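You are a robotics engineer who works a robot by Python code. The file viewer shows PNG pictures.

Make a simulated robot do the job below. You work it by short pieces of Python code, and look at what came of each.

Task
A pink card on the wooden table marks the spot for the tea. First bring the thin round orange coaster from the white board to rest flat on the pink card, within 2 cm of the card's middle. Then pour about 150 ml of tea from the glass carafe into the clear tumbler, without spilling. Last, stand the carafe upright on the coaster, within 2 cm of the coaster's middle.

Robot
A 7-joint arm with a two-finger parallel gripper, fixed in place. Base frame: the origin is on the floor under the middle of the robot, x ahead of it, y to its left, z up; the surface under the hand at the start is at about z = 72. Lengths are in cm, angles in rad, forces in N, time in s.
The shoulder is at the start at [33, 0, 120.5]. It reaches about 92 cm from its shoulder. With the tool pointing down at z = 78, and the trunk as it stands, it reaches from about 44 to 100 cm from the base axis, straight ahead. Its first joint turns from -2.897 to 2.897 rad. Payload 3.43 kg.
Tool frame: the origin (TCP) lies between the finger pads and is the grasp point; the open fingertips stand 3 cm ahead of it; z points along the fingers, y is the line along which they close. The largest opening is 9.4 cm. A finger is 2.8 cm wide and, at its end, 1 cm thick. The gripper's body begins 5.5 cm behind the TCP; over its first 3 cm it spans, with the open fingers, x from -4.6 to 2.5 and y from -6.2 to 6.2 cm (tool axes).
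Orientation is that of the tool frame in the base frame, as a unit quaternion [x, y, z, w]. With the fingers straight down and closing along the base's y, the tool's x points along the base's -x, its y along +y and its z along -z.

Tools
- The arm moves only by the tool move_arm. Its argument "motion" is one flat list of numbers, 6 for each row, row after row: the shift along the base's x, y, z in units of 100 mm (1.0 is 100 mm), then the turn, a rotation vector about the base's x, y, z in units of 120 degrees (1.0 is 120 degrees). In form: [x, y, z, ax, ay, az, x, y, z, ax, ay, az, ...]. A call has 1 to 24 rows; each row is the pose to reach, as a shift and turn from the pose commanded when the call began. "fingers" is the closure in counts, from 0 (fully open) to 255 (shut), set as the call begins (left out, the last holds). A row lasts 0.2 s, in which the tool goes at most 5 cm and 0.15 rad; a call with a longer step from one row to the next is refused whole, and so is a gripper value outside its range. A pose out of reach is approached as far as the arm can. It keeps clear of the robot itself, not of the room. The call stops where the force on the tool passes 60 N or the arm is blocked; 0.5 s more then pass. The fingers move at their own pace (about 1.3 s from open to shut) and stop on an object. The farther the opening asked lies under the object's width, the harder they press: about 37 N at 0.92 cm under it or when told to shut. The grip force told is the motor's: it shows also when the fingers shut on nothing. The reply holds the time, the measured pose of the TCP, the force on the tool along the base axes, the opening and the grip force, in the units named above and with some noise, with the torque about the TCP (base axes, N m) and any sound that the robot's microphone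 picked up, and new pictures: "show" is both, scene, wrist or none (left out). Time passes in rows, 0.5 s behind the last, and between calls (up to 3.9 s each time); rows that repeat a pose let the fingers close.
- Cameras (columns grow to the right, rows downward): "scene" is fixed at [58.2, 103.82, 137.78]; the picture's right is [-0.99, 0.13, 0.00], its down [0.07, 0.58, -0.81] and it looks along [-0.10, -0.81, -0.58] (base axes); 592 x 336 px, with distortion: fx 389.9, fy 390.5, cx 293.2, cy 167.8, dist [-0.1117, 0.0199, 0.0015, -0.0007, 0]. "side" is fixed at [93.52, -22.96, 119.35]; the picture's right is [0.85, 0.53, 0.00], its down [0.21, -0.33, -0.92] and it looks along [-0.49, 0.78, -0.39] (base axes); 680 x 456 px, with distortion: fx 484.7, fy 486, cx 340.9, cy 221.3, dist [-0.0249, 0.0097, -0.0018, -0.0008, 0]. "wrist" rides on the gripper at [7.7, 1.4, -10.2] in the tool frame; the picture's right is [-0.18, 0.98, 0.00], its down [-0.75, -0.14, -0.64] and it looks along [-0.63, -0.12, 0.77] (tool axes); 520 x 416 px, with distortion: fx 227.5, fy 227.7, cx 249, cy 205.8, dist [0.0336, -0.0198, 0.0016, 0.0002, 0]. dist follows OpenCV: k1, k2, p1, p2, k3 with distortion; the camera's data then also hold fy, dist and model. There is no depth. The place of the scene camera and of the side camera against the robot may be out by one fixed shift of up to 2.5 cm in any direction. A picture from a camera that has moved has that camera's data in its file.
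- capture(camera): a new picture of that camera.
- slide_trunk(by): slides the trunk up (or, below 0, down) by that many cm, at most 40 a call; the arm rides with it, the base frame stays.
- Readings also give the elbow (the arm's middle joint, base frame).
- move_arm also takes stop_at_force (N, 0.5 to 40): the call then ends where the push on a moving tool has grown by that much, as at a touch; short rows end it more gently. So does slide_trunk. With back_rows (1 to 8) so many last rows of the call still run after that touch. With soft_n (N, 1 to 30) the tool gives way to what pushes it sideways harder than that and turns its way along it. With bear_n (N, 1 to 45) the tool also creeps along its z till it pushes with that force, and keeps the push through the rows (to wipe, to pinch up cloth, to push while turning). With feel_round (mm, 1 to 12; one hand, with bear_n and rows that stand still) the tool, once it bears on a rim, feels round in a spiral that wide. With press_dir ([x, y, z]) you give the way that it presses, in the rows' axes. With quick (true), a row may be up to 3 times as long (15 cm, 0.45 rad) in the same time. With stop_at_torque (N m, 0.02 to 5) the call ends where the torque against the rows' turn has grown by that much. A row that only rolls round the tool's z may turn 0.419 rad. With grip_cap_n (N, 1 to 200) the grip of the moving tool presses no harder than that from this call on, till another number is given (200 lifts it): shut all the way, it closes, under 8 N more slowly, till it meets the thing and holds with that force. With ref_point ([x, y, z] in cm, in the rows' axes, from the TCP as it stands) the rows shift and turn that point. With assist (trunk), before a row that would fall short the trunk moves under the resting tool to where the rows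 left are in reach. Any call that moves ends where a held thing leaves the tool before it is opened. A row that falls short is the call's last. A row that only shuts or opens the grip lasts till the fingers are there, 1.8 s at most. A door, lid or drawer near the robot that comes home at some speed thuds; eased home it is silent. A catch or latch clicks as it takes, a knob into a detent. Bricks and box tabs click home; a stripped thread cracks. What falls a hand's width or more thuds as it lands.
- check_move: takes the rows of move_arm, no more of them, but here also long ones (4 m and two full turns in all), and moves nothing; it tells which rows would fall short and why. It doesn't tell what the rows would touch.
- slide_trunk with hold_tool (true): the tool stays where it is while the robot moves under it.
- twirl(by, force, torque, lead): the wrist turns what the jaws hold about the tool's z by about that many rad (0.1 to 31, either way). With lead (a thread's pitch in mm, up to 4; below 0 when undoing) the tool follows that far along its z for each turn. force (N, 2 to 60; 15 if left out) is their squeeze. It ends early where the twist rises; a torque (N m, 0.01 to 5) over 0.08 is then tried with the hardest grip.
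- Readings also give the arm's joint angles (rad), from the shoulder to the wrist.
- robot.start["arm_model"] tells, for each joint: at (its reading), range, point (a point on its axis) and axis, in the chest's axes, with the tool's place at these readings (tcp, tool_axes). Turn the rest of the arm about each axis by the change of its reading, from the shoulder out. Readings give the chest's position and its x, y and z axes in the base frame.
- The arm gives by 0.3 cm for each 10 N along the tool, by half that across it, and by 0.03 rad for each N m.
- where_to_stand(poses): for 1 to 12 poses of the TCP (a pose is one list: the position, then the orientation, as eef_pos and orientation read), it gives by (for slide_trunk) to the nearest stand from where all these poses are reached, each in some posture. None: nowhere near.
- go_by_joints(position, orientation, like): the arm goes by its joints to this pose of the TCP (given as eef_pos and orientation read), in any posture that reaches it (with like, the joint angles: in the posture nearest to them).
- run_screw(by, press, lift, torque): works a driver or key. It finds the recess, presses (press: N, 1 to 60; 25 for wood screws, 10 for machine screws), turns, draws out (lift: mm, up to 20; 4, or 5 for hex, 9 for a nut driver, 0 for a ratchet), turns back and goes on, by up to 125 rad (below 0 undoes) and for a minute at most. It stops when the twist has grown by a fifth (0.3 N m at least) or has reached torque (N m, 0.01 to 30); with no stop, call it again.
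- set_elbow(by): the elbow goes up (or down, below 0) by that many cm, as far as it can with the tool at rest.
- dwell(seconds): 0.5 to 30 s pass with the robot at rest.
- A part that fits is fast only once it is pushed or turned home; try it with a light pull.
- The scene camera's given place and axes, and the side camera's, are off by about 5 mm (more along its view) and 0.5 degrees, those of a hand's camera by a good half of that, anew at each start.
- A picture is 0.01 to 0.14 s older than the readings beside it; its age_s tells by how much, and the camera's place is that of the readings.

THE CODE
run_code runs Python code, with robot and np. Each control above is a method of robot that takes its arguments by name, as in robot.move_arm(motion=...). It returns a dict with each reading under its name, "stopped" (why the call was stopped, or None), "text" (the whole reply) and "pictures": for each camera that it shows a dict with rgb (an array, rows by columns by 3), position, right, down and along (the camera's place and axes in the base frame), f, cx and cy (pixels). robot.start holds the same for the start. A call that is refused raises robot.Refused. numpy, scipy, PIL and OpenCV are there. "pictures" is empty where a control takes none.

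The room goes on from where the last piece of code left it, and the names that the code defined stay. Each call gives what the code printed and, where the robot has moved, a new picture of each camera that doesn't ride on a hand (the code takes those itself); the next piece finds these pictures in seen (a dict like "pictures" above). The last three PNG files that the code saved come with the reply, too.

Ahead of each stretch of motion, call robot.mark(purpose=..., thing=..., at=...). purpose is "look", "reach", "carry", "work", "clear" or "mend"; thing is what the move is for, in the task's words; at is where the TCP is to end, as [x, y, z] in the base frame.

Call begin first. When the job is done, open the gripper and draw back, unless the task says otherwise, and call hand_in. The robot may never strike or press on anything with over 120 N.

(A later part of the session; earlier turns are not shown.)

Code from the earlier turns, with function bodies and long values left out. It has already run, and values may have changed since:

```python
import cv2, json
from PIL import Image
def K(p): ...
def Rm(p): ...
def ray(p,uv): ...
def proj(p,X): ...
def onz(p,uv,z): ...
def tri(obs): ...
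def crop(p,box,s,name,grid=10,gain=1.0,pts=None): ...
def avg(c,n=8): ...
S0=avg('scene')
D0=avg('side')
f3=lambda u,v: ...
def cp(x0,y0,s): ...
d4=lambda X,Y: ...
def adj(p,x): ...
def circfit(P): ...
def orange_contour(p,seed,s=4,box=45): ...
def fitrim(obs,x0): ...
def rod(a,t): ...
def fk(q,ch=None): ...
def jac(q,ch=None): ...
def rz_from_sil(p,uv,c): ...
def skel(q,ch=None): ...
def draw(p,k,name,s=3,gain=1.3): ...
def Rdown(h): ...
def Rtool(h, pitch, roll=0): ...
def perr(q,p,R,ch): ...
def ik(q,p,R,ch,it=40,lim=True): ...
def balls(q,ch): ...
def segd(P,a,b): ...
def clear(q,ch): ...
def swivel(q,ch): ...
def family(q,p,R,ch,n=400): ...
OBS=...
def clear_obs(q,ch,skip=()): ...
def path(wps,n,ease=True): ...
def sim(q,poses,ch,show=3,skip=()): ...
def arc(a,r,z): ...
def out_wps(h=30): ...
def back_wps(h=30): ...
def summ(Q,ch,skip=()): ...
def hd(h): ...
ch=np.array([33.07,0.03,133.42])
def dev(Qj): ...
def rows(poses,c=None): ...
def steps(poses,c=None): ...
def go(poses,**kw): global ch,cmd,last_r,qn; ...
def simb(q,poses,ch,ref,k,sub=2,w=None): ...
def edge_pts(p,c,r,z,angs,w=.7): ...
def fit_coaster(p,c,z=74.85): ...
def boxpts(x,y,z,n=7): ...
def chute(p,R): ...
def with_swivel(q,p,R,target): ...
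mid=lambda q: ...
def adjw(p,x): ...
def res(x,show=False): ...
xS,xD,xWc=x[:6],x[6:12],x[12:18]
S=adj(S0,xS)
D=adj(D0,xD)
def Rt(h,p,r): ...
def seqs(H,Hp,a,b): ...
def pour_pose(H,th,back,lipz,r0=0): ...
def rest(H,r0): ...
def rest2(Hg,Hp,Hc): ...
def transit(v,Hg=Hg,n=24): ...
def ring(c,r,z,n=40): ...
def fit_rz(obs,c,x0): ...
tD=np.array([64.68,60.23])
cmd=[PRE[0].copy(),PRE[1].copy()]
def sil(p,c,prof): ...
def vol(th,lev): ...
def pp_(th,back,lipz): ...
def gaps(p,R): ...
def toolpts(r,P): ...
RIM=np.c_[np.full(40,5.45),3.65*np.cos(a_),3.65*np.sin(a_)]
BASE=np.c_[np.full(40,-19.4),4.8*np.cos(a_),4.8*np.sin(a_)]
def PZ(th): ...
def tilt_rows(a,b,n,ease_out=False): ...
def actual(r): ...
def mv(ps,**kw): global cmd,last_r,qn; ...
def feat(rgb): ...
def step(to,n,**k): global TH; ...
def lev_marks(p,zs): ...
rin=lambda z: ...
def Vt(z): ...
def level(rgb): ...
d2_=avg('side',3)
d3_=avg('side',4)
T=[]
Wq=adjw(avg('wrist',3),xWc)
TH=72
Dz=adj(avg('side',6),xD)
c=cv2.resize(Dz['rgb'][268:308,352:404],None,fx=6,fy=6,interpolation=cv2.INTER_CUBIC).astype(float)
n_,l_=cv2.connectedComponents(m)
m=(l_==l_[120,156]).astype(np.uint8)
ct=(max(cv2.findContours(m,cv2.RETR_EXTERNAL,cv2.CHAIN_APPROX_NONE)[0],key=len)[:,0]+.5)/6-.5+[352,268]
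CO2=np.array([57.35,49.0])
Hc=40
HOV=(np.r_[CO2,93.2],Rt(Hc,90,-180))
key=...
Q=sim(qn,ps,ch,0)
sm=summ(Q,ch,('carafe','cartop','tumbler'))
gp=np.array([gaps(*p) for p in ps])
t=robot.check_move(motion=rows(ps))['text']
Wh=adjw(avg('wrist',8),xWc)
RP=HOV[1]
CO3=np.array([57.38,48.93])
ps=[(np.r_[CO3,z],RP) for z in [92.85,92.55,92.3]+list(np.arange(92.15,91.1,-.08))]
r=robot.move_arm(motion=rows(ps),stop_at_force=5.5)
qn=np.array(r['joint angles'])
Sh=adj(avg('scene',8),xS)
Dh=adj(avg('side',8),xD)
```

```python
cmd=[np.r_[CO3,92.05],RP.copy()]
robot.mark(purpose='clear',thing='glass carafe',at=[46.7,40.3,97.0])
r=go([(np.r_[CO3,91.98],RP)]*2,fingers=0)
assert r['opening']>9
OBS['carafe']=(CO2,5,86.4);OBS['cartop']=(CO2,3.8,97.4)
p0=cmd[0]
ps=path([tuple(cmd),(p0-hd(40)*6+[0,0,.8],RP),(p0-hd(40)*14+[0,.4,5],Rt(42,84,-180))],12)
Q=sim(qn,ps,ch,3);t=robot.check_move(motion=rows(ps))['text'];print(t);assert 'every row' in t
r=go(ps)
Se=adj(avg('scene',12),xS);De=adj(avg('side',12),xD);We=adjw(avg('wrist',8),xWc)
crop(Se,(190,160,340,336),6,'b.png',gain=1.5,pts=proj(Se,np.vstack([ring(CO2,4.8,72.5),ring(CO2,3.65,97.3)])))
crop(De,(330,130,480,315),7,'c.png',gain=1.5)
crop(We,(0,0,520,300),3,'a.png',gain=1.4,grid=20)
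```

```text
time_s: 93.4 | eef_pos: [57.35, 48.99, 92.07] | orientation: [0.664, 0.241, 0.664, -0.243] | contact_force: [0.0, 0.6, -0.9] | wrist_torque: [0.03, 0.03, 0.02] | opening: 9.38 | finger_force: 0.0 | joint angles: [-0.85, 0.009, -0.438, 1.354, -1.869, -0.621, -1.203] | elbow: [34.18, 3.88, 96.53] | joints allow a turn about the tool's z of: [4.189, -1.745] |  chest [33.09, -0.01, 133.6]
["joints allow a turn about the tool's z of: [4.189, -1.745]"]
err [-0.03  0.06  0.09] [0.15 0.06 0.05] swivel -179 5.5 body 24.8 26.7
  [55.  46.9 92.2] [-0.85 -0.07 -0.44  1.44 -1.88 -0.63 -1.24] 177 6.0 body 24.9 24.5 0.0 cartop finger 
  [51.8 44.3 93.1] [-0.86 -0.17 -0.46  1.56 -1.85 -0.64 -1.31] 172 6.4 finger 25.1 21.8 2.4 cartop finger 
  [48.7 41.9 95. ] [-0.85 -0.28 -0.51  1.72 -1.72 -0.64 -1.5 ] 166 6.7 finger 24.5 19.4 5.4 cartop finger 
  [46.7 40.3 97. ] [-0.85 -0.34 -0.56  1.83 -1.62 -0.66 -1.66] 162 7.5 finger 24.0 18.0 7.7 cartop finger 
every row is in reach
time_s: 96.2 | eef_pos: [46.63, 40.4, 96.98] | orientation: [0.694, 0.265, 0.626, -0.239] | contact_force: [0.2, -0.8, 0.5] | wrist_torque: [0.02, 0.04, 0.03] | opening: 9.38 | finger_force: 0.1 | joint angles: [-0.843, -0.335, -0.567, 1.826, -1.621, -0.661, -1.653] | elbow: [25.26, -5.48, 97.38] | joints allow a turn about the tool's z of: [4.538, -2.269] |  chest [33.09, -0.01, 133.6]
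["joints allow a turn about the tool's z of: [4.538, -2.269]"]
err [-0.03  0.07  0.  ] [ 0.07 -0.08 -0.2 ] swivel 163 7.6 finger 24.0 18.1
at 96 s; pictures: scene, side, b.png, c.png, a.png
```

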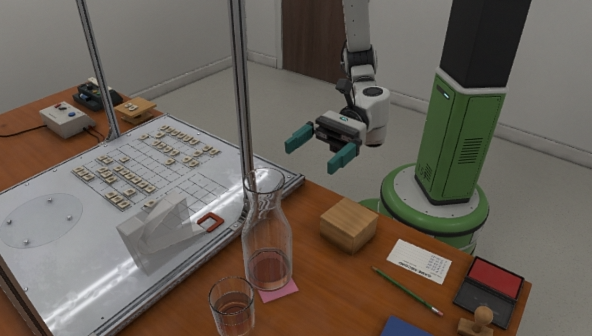

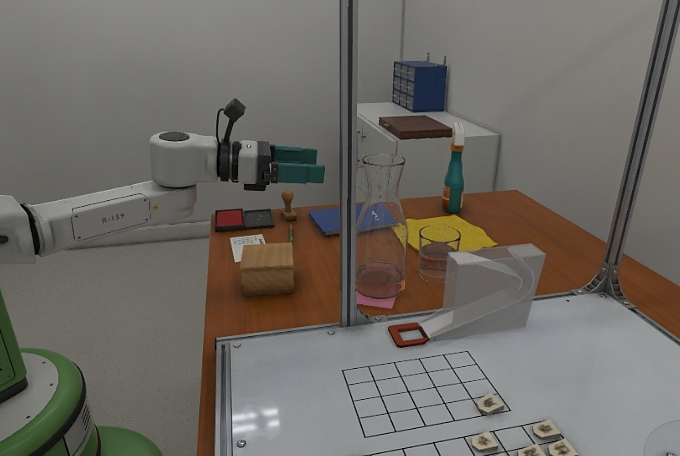

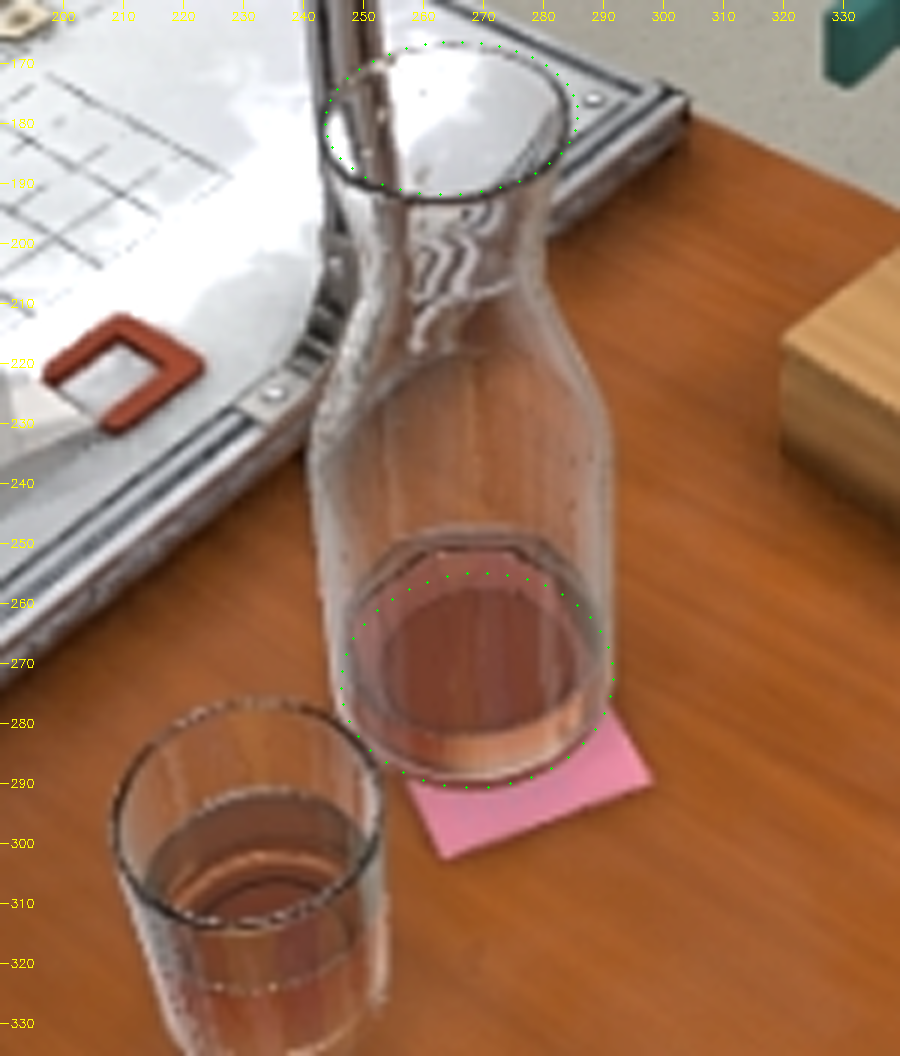

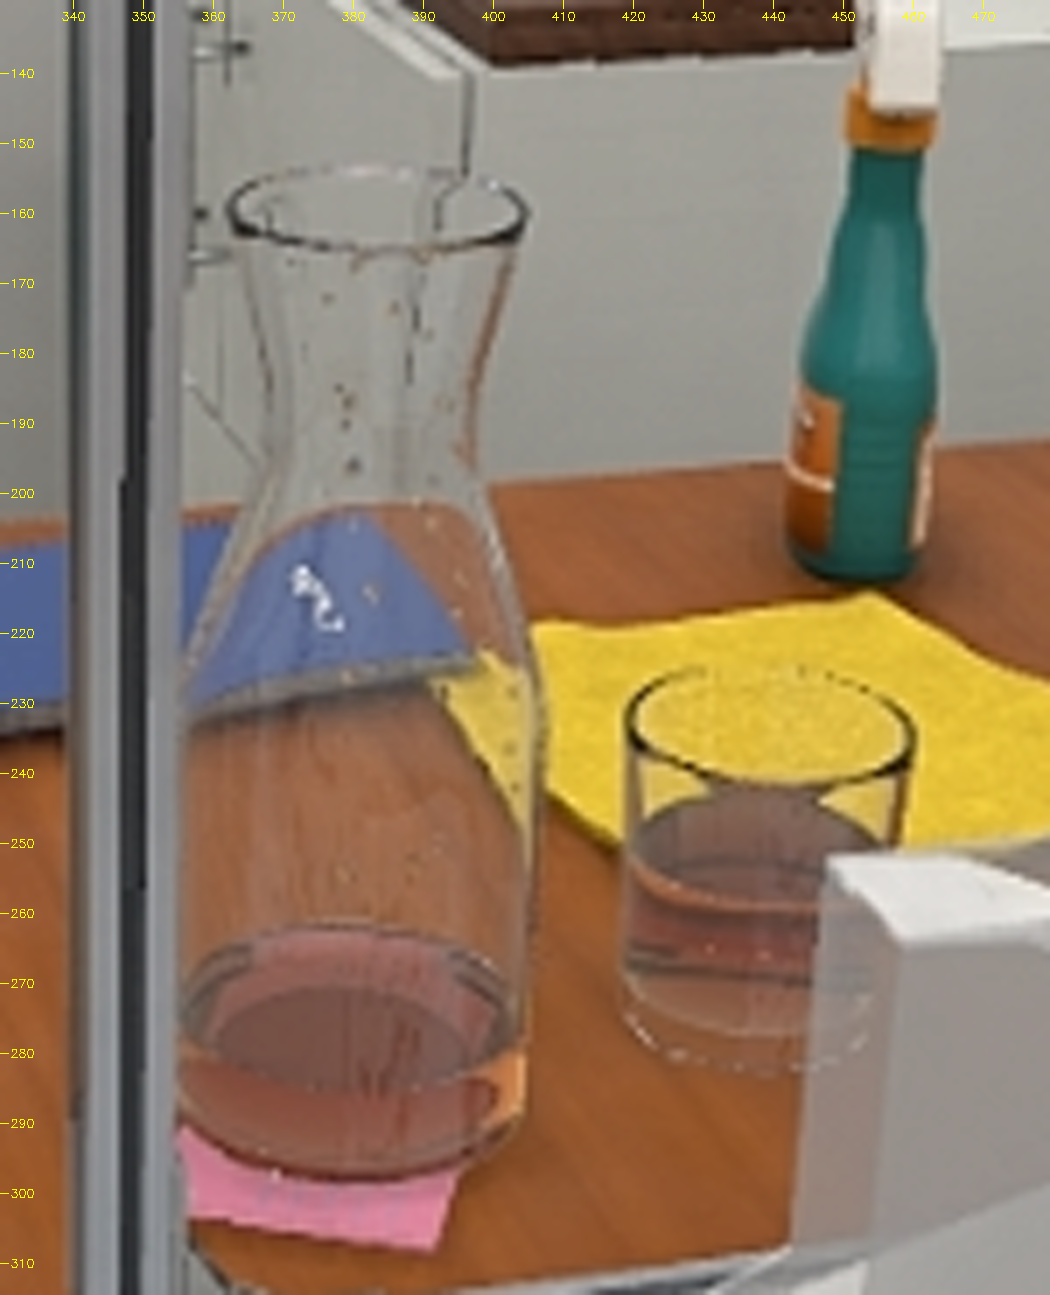

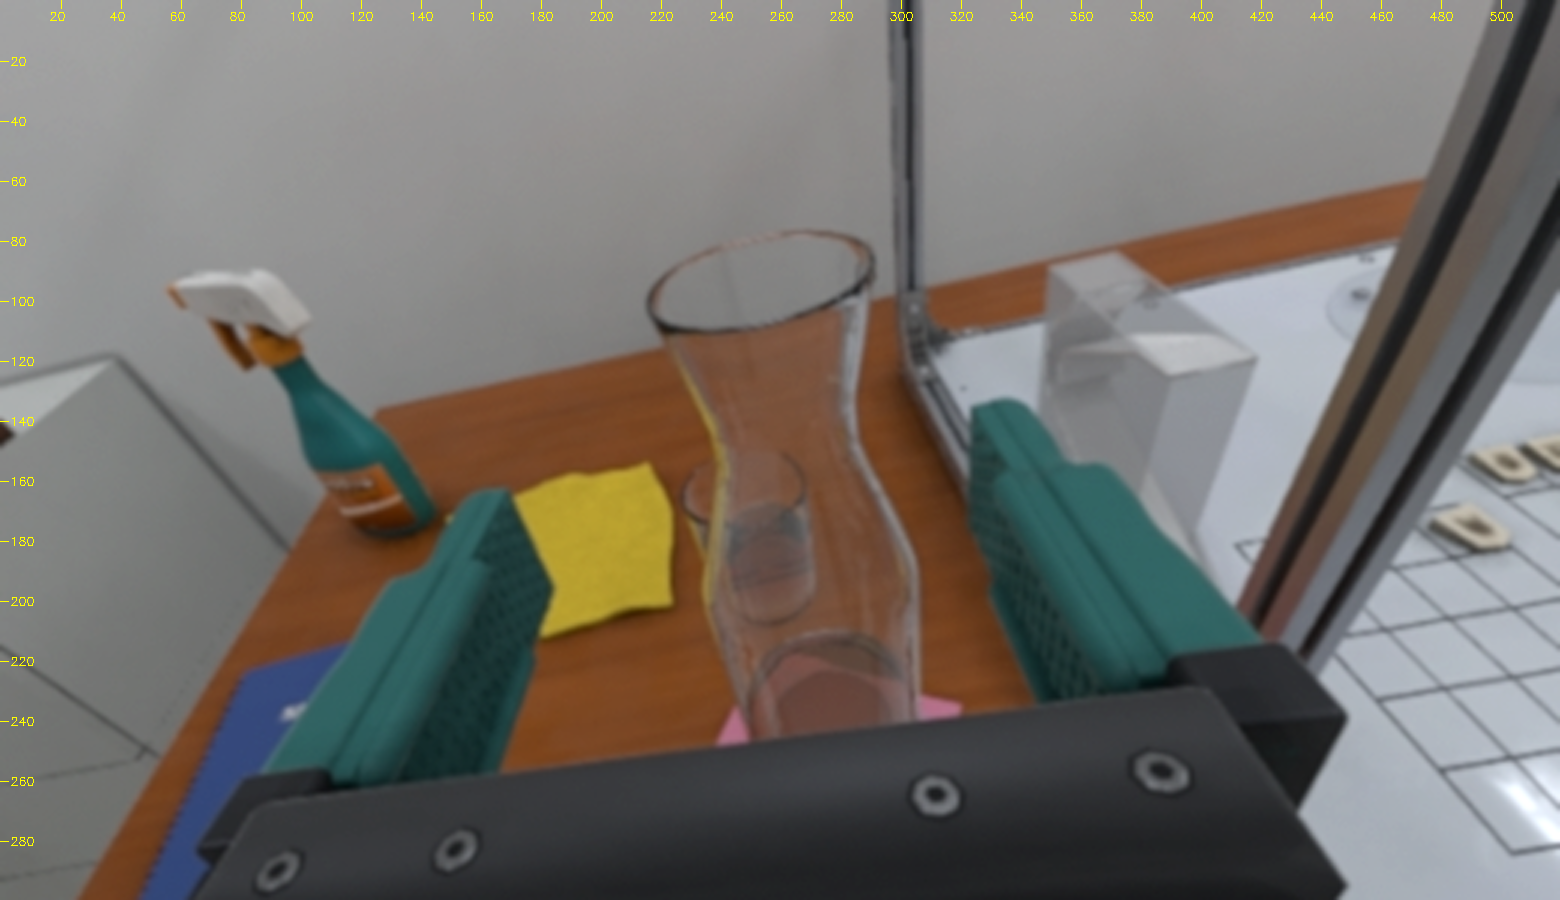

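```python
sb=cp(190,160,6);db=cp(330,130,7)
cf=fitrim([(S,[sb(*a) for a in[(322,125),(350,178),(440,201),(520,185),(566,125),(545,78)]]),(D,[db(*a) for a in[(230,213),(280,180),(375,167),(480,181),(526,215),(480,243),(380,251),(280,241)]])],[57.4,49,97.3,3.65]);print('carafe rim',cf,'off coaster',np.linalg.norm(cf[0][:2]-[57.41,49.04]))
tl=fit_rz([(S,[sb(*a) for a in[(150,870),(200,808),(270,790),(340,808),(180,975),(240,989),(310,977)]]),(D,[db(*a) for a in[(640,850),(690,805),(860,815),(690,895),(780,906)]])],tD,[3.6,77.1]);print('tumbler level',tl,Vt(tl[0][1]))
cl=fit_rz([(D,[db(*a) for a in[(250,940),(350,923),(450,940),(520,1010),(250,1072),(350,1090),(450,1080)]])],cf[0][:2],[4.6,75.3]);print('carafe level',cl,'poured',np.pi*4.6**2*(77.55-(cl[0][1]-.33)))
a=np.abs(Se['rgb'].astype(int)-S0['rgb']);b=np.abs(De['rgb'].astype(int)-D0['rgb'])
Image.fromarray(np.clip(np.vstack([np.pad(a,((0,0),(0,88),(0,0))),b])*4,0,255).astype(np.uint8)).resize((1020,1188)).save('a.png')
```

```text
carafe rim (array([57.55, 49.29, 97.31,  3.6 ]), np.float64(0.38064249840684095)) off coaster 0.2854383053875046
tumbler level (array([ 3.55, 77.28]), np.float64(0.58)) 161.84147896574922
carafe level (array([ 4.62, 75.32]), np.float64(0.32)) poured 170.30224761328392
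at 96 s; pictures: a.png
```

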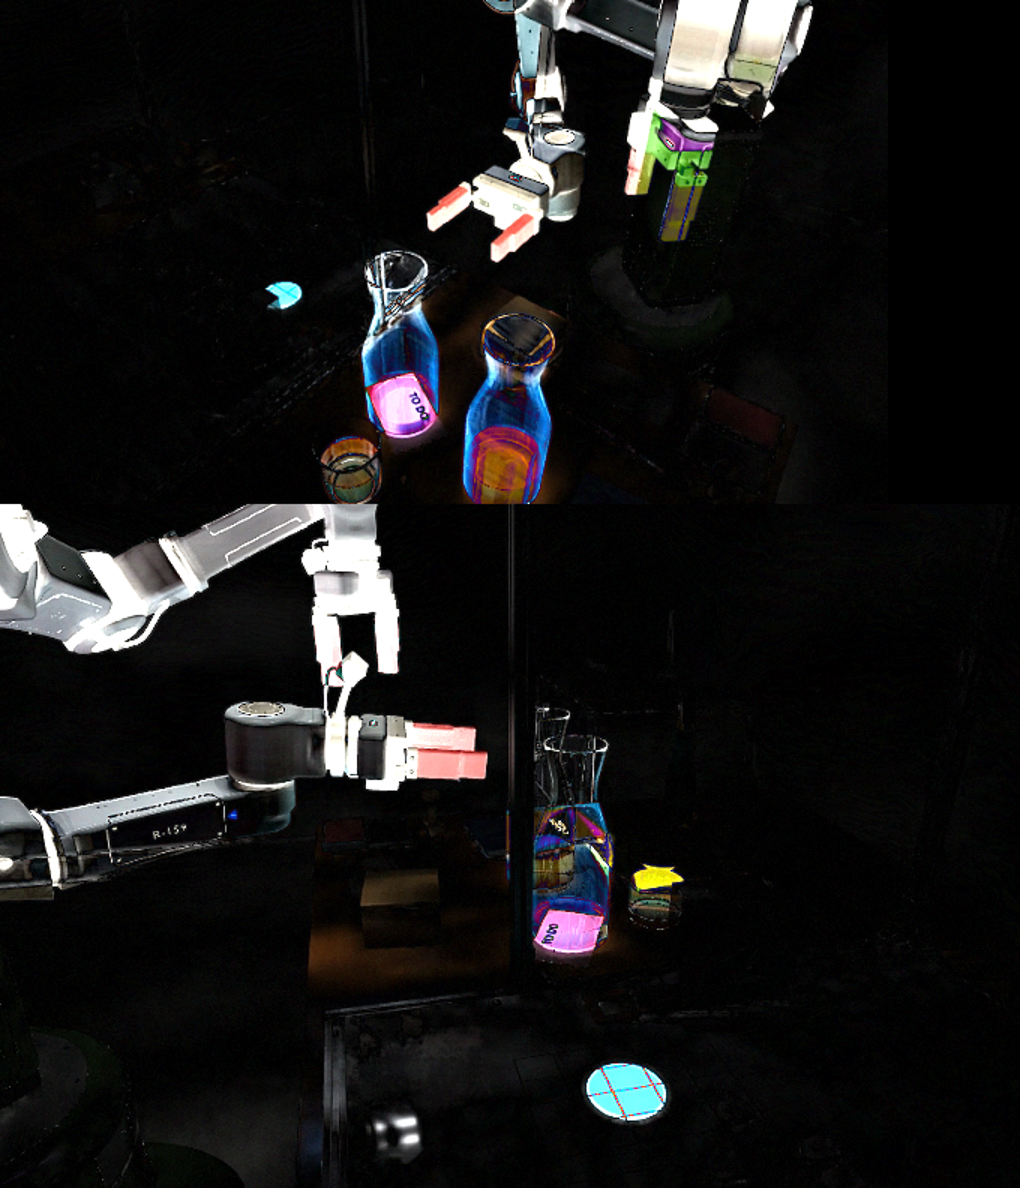

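Request:
hand_in()

```text
Handed in.
```

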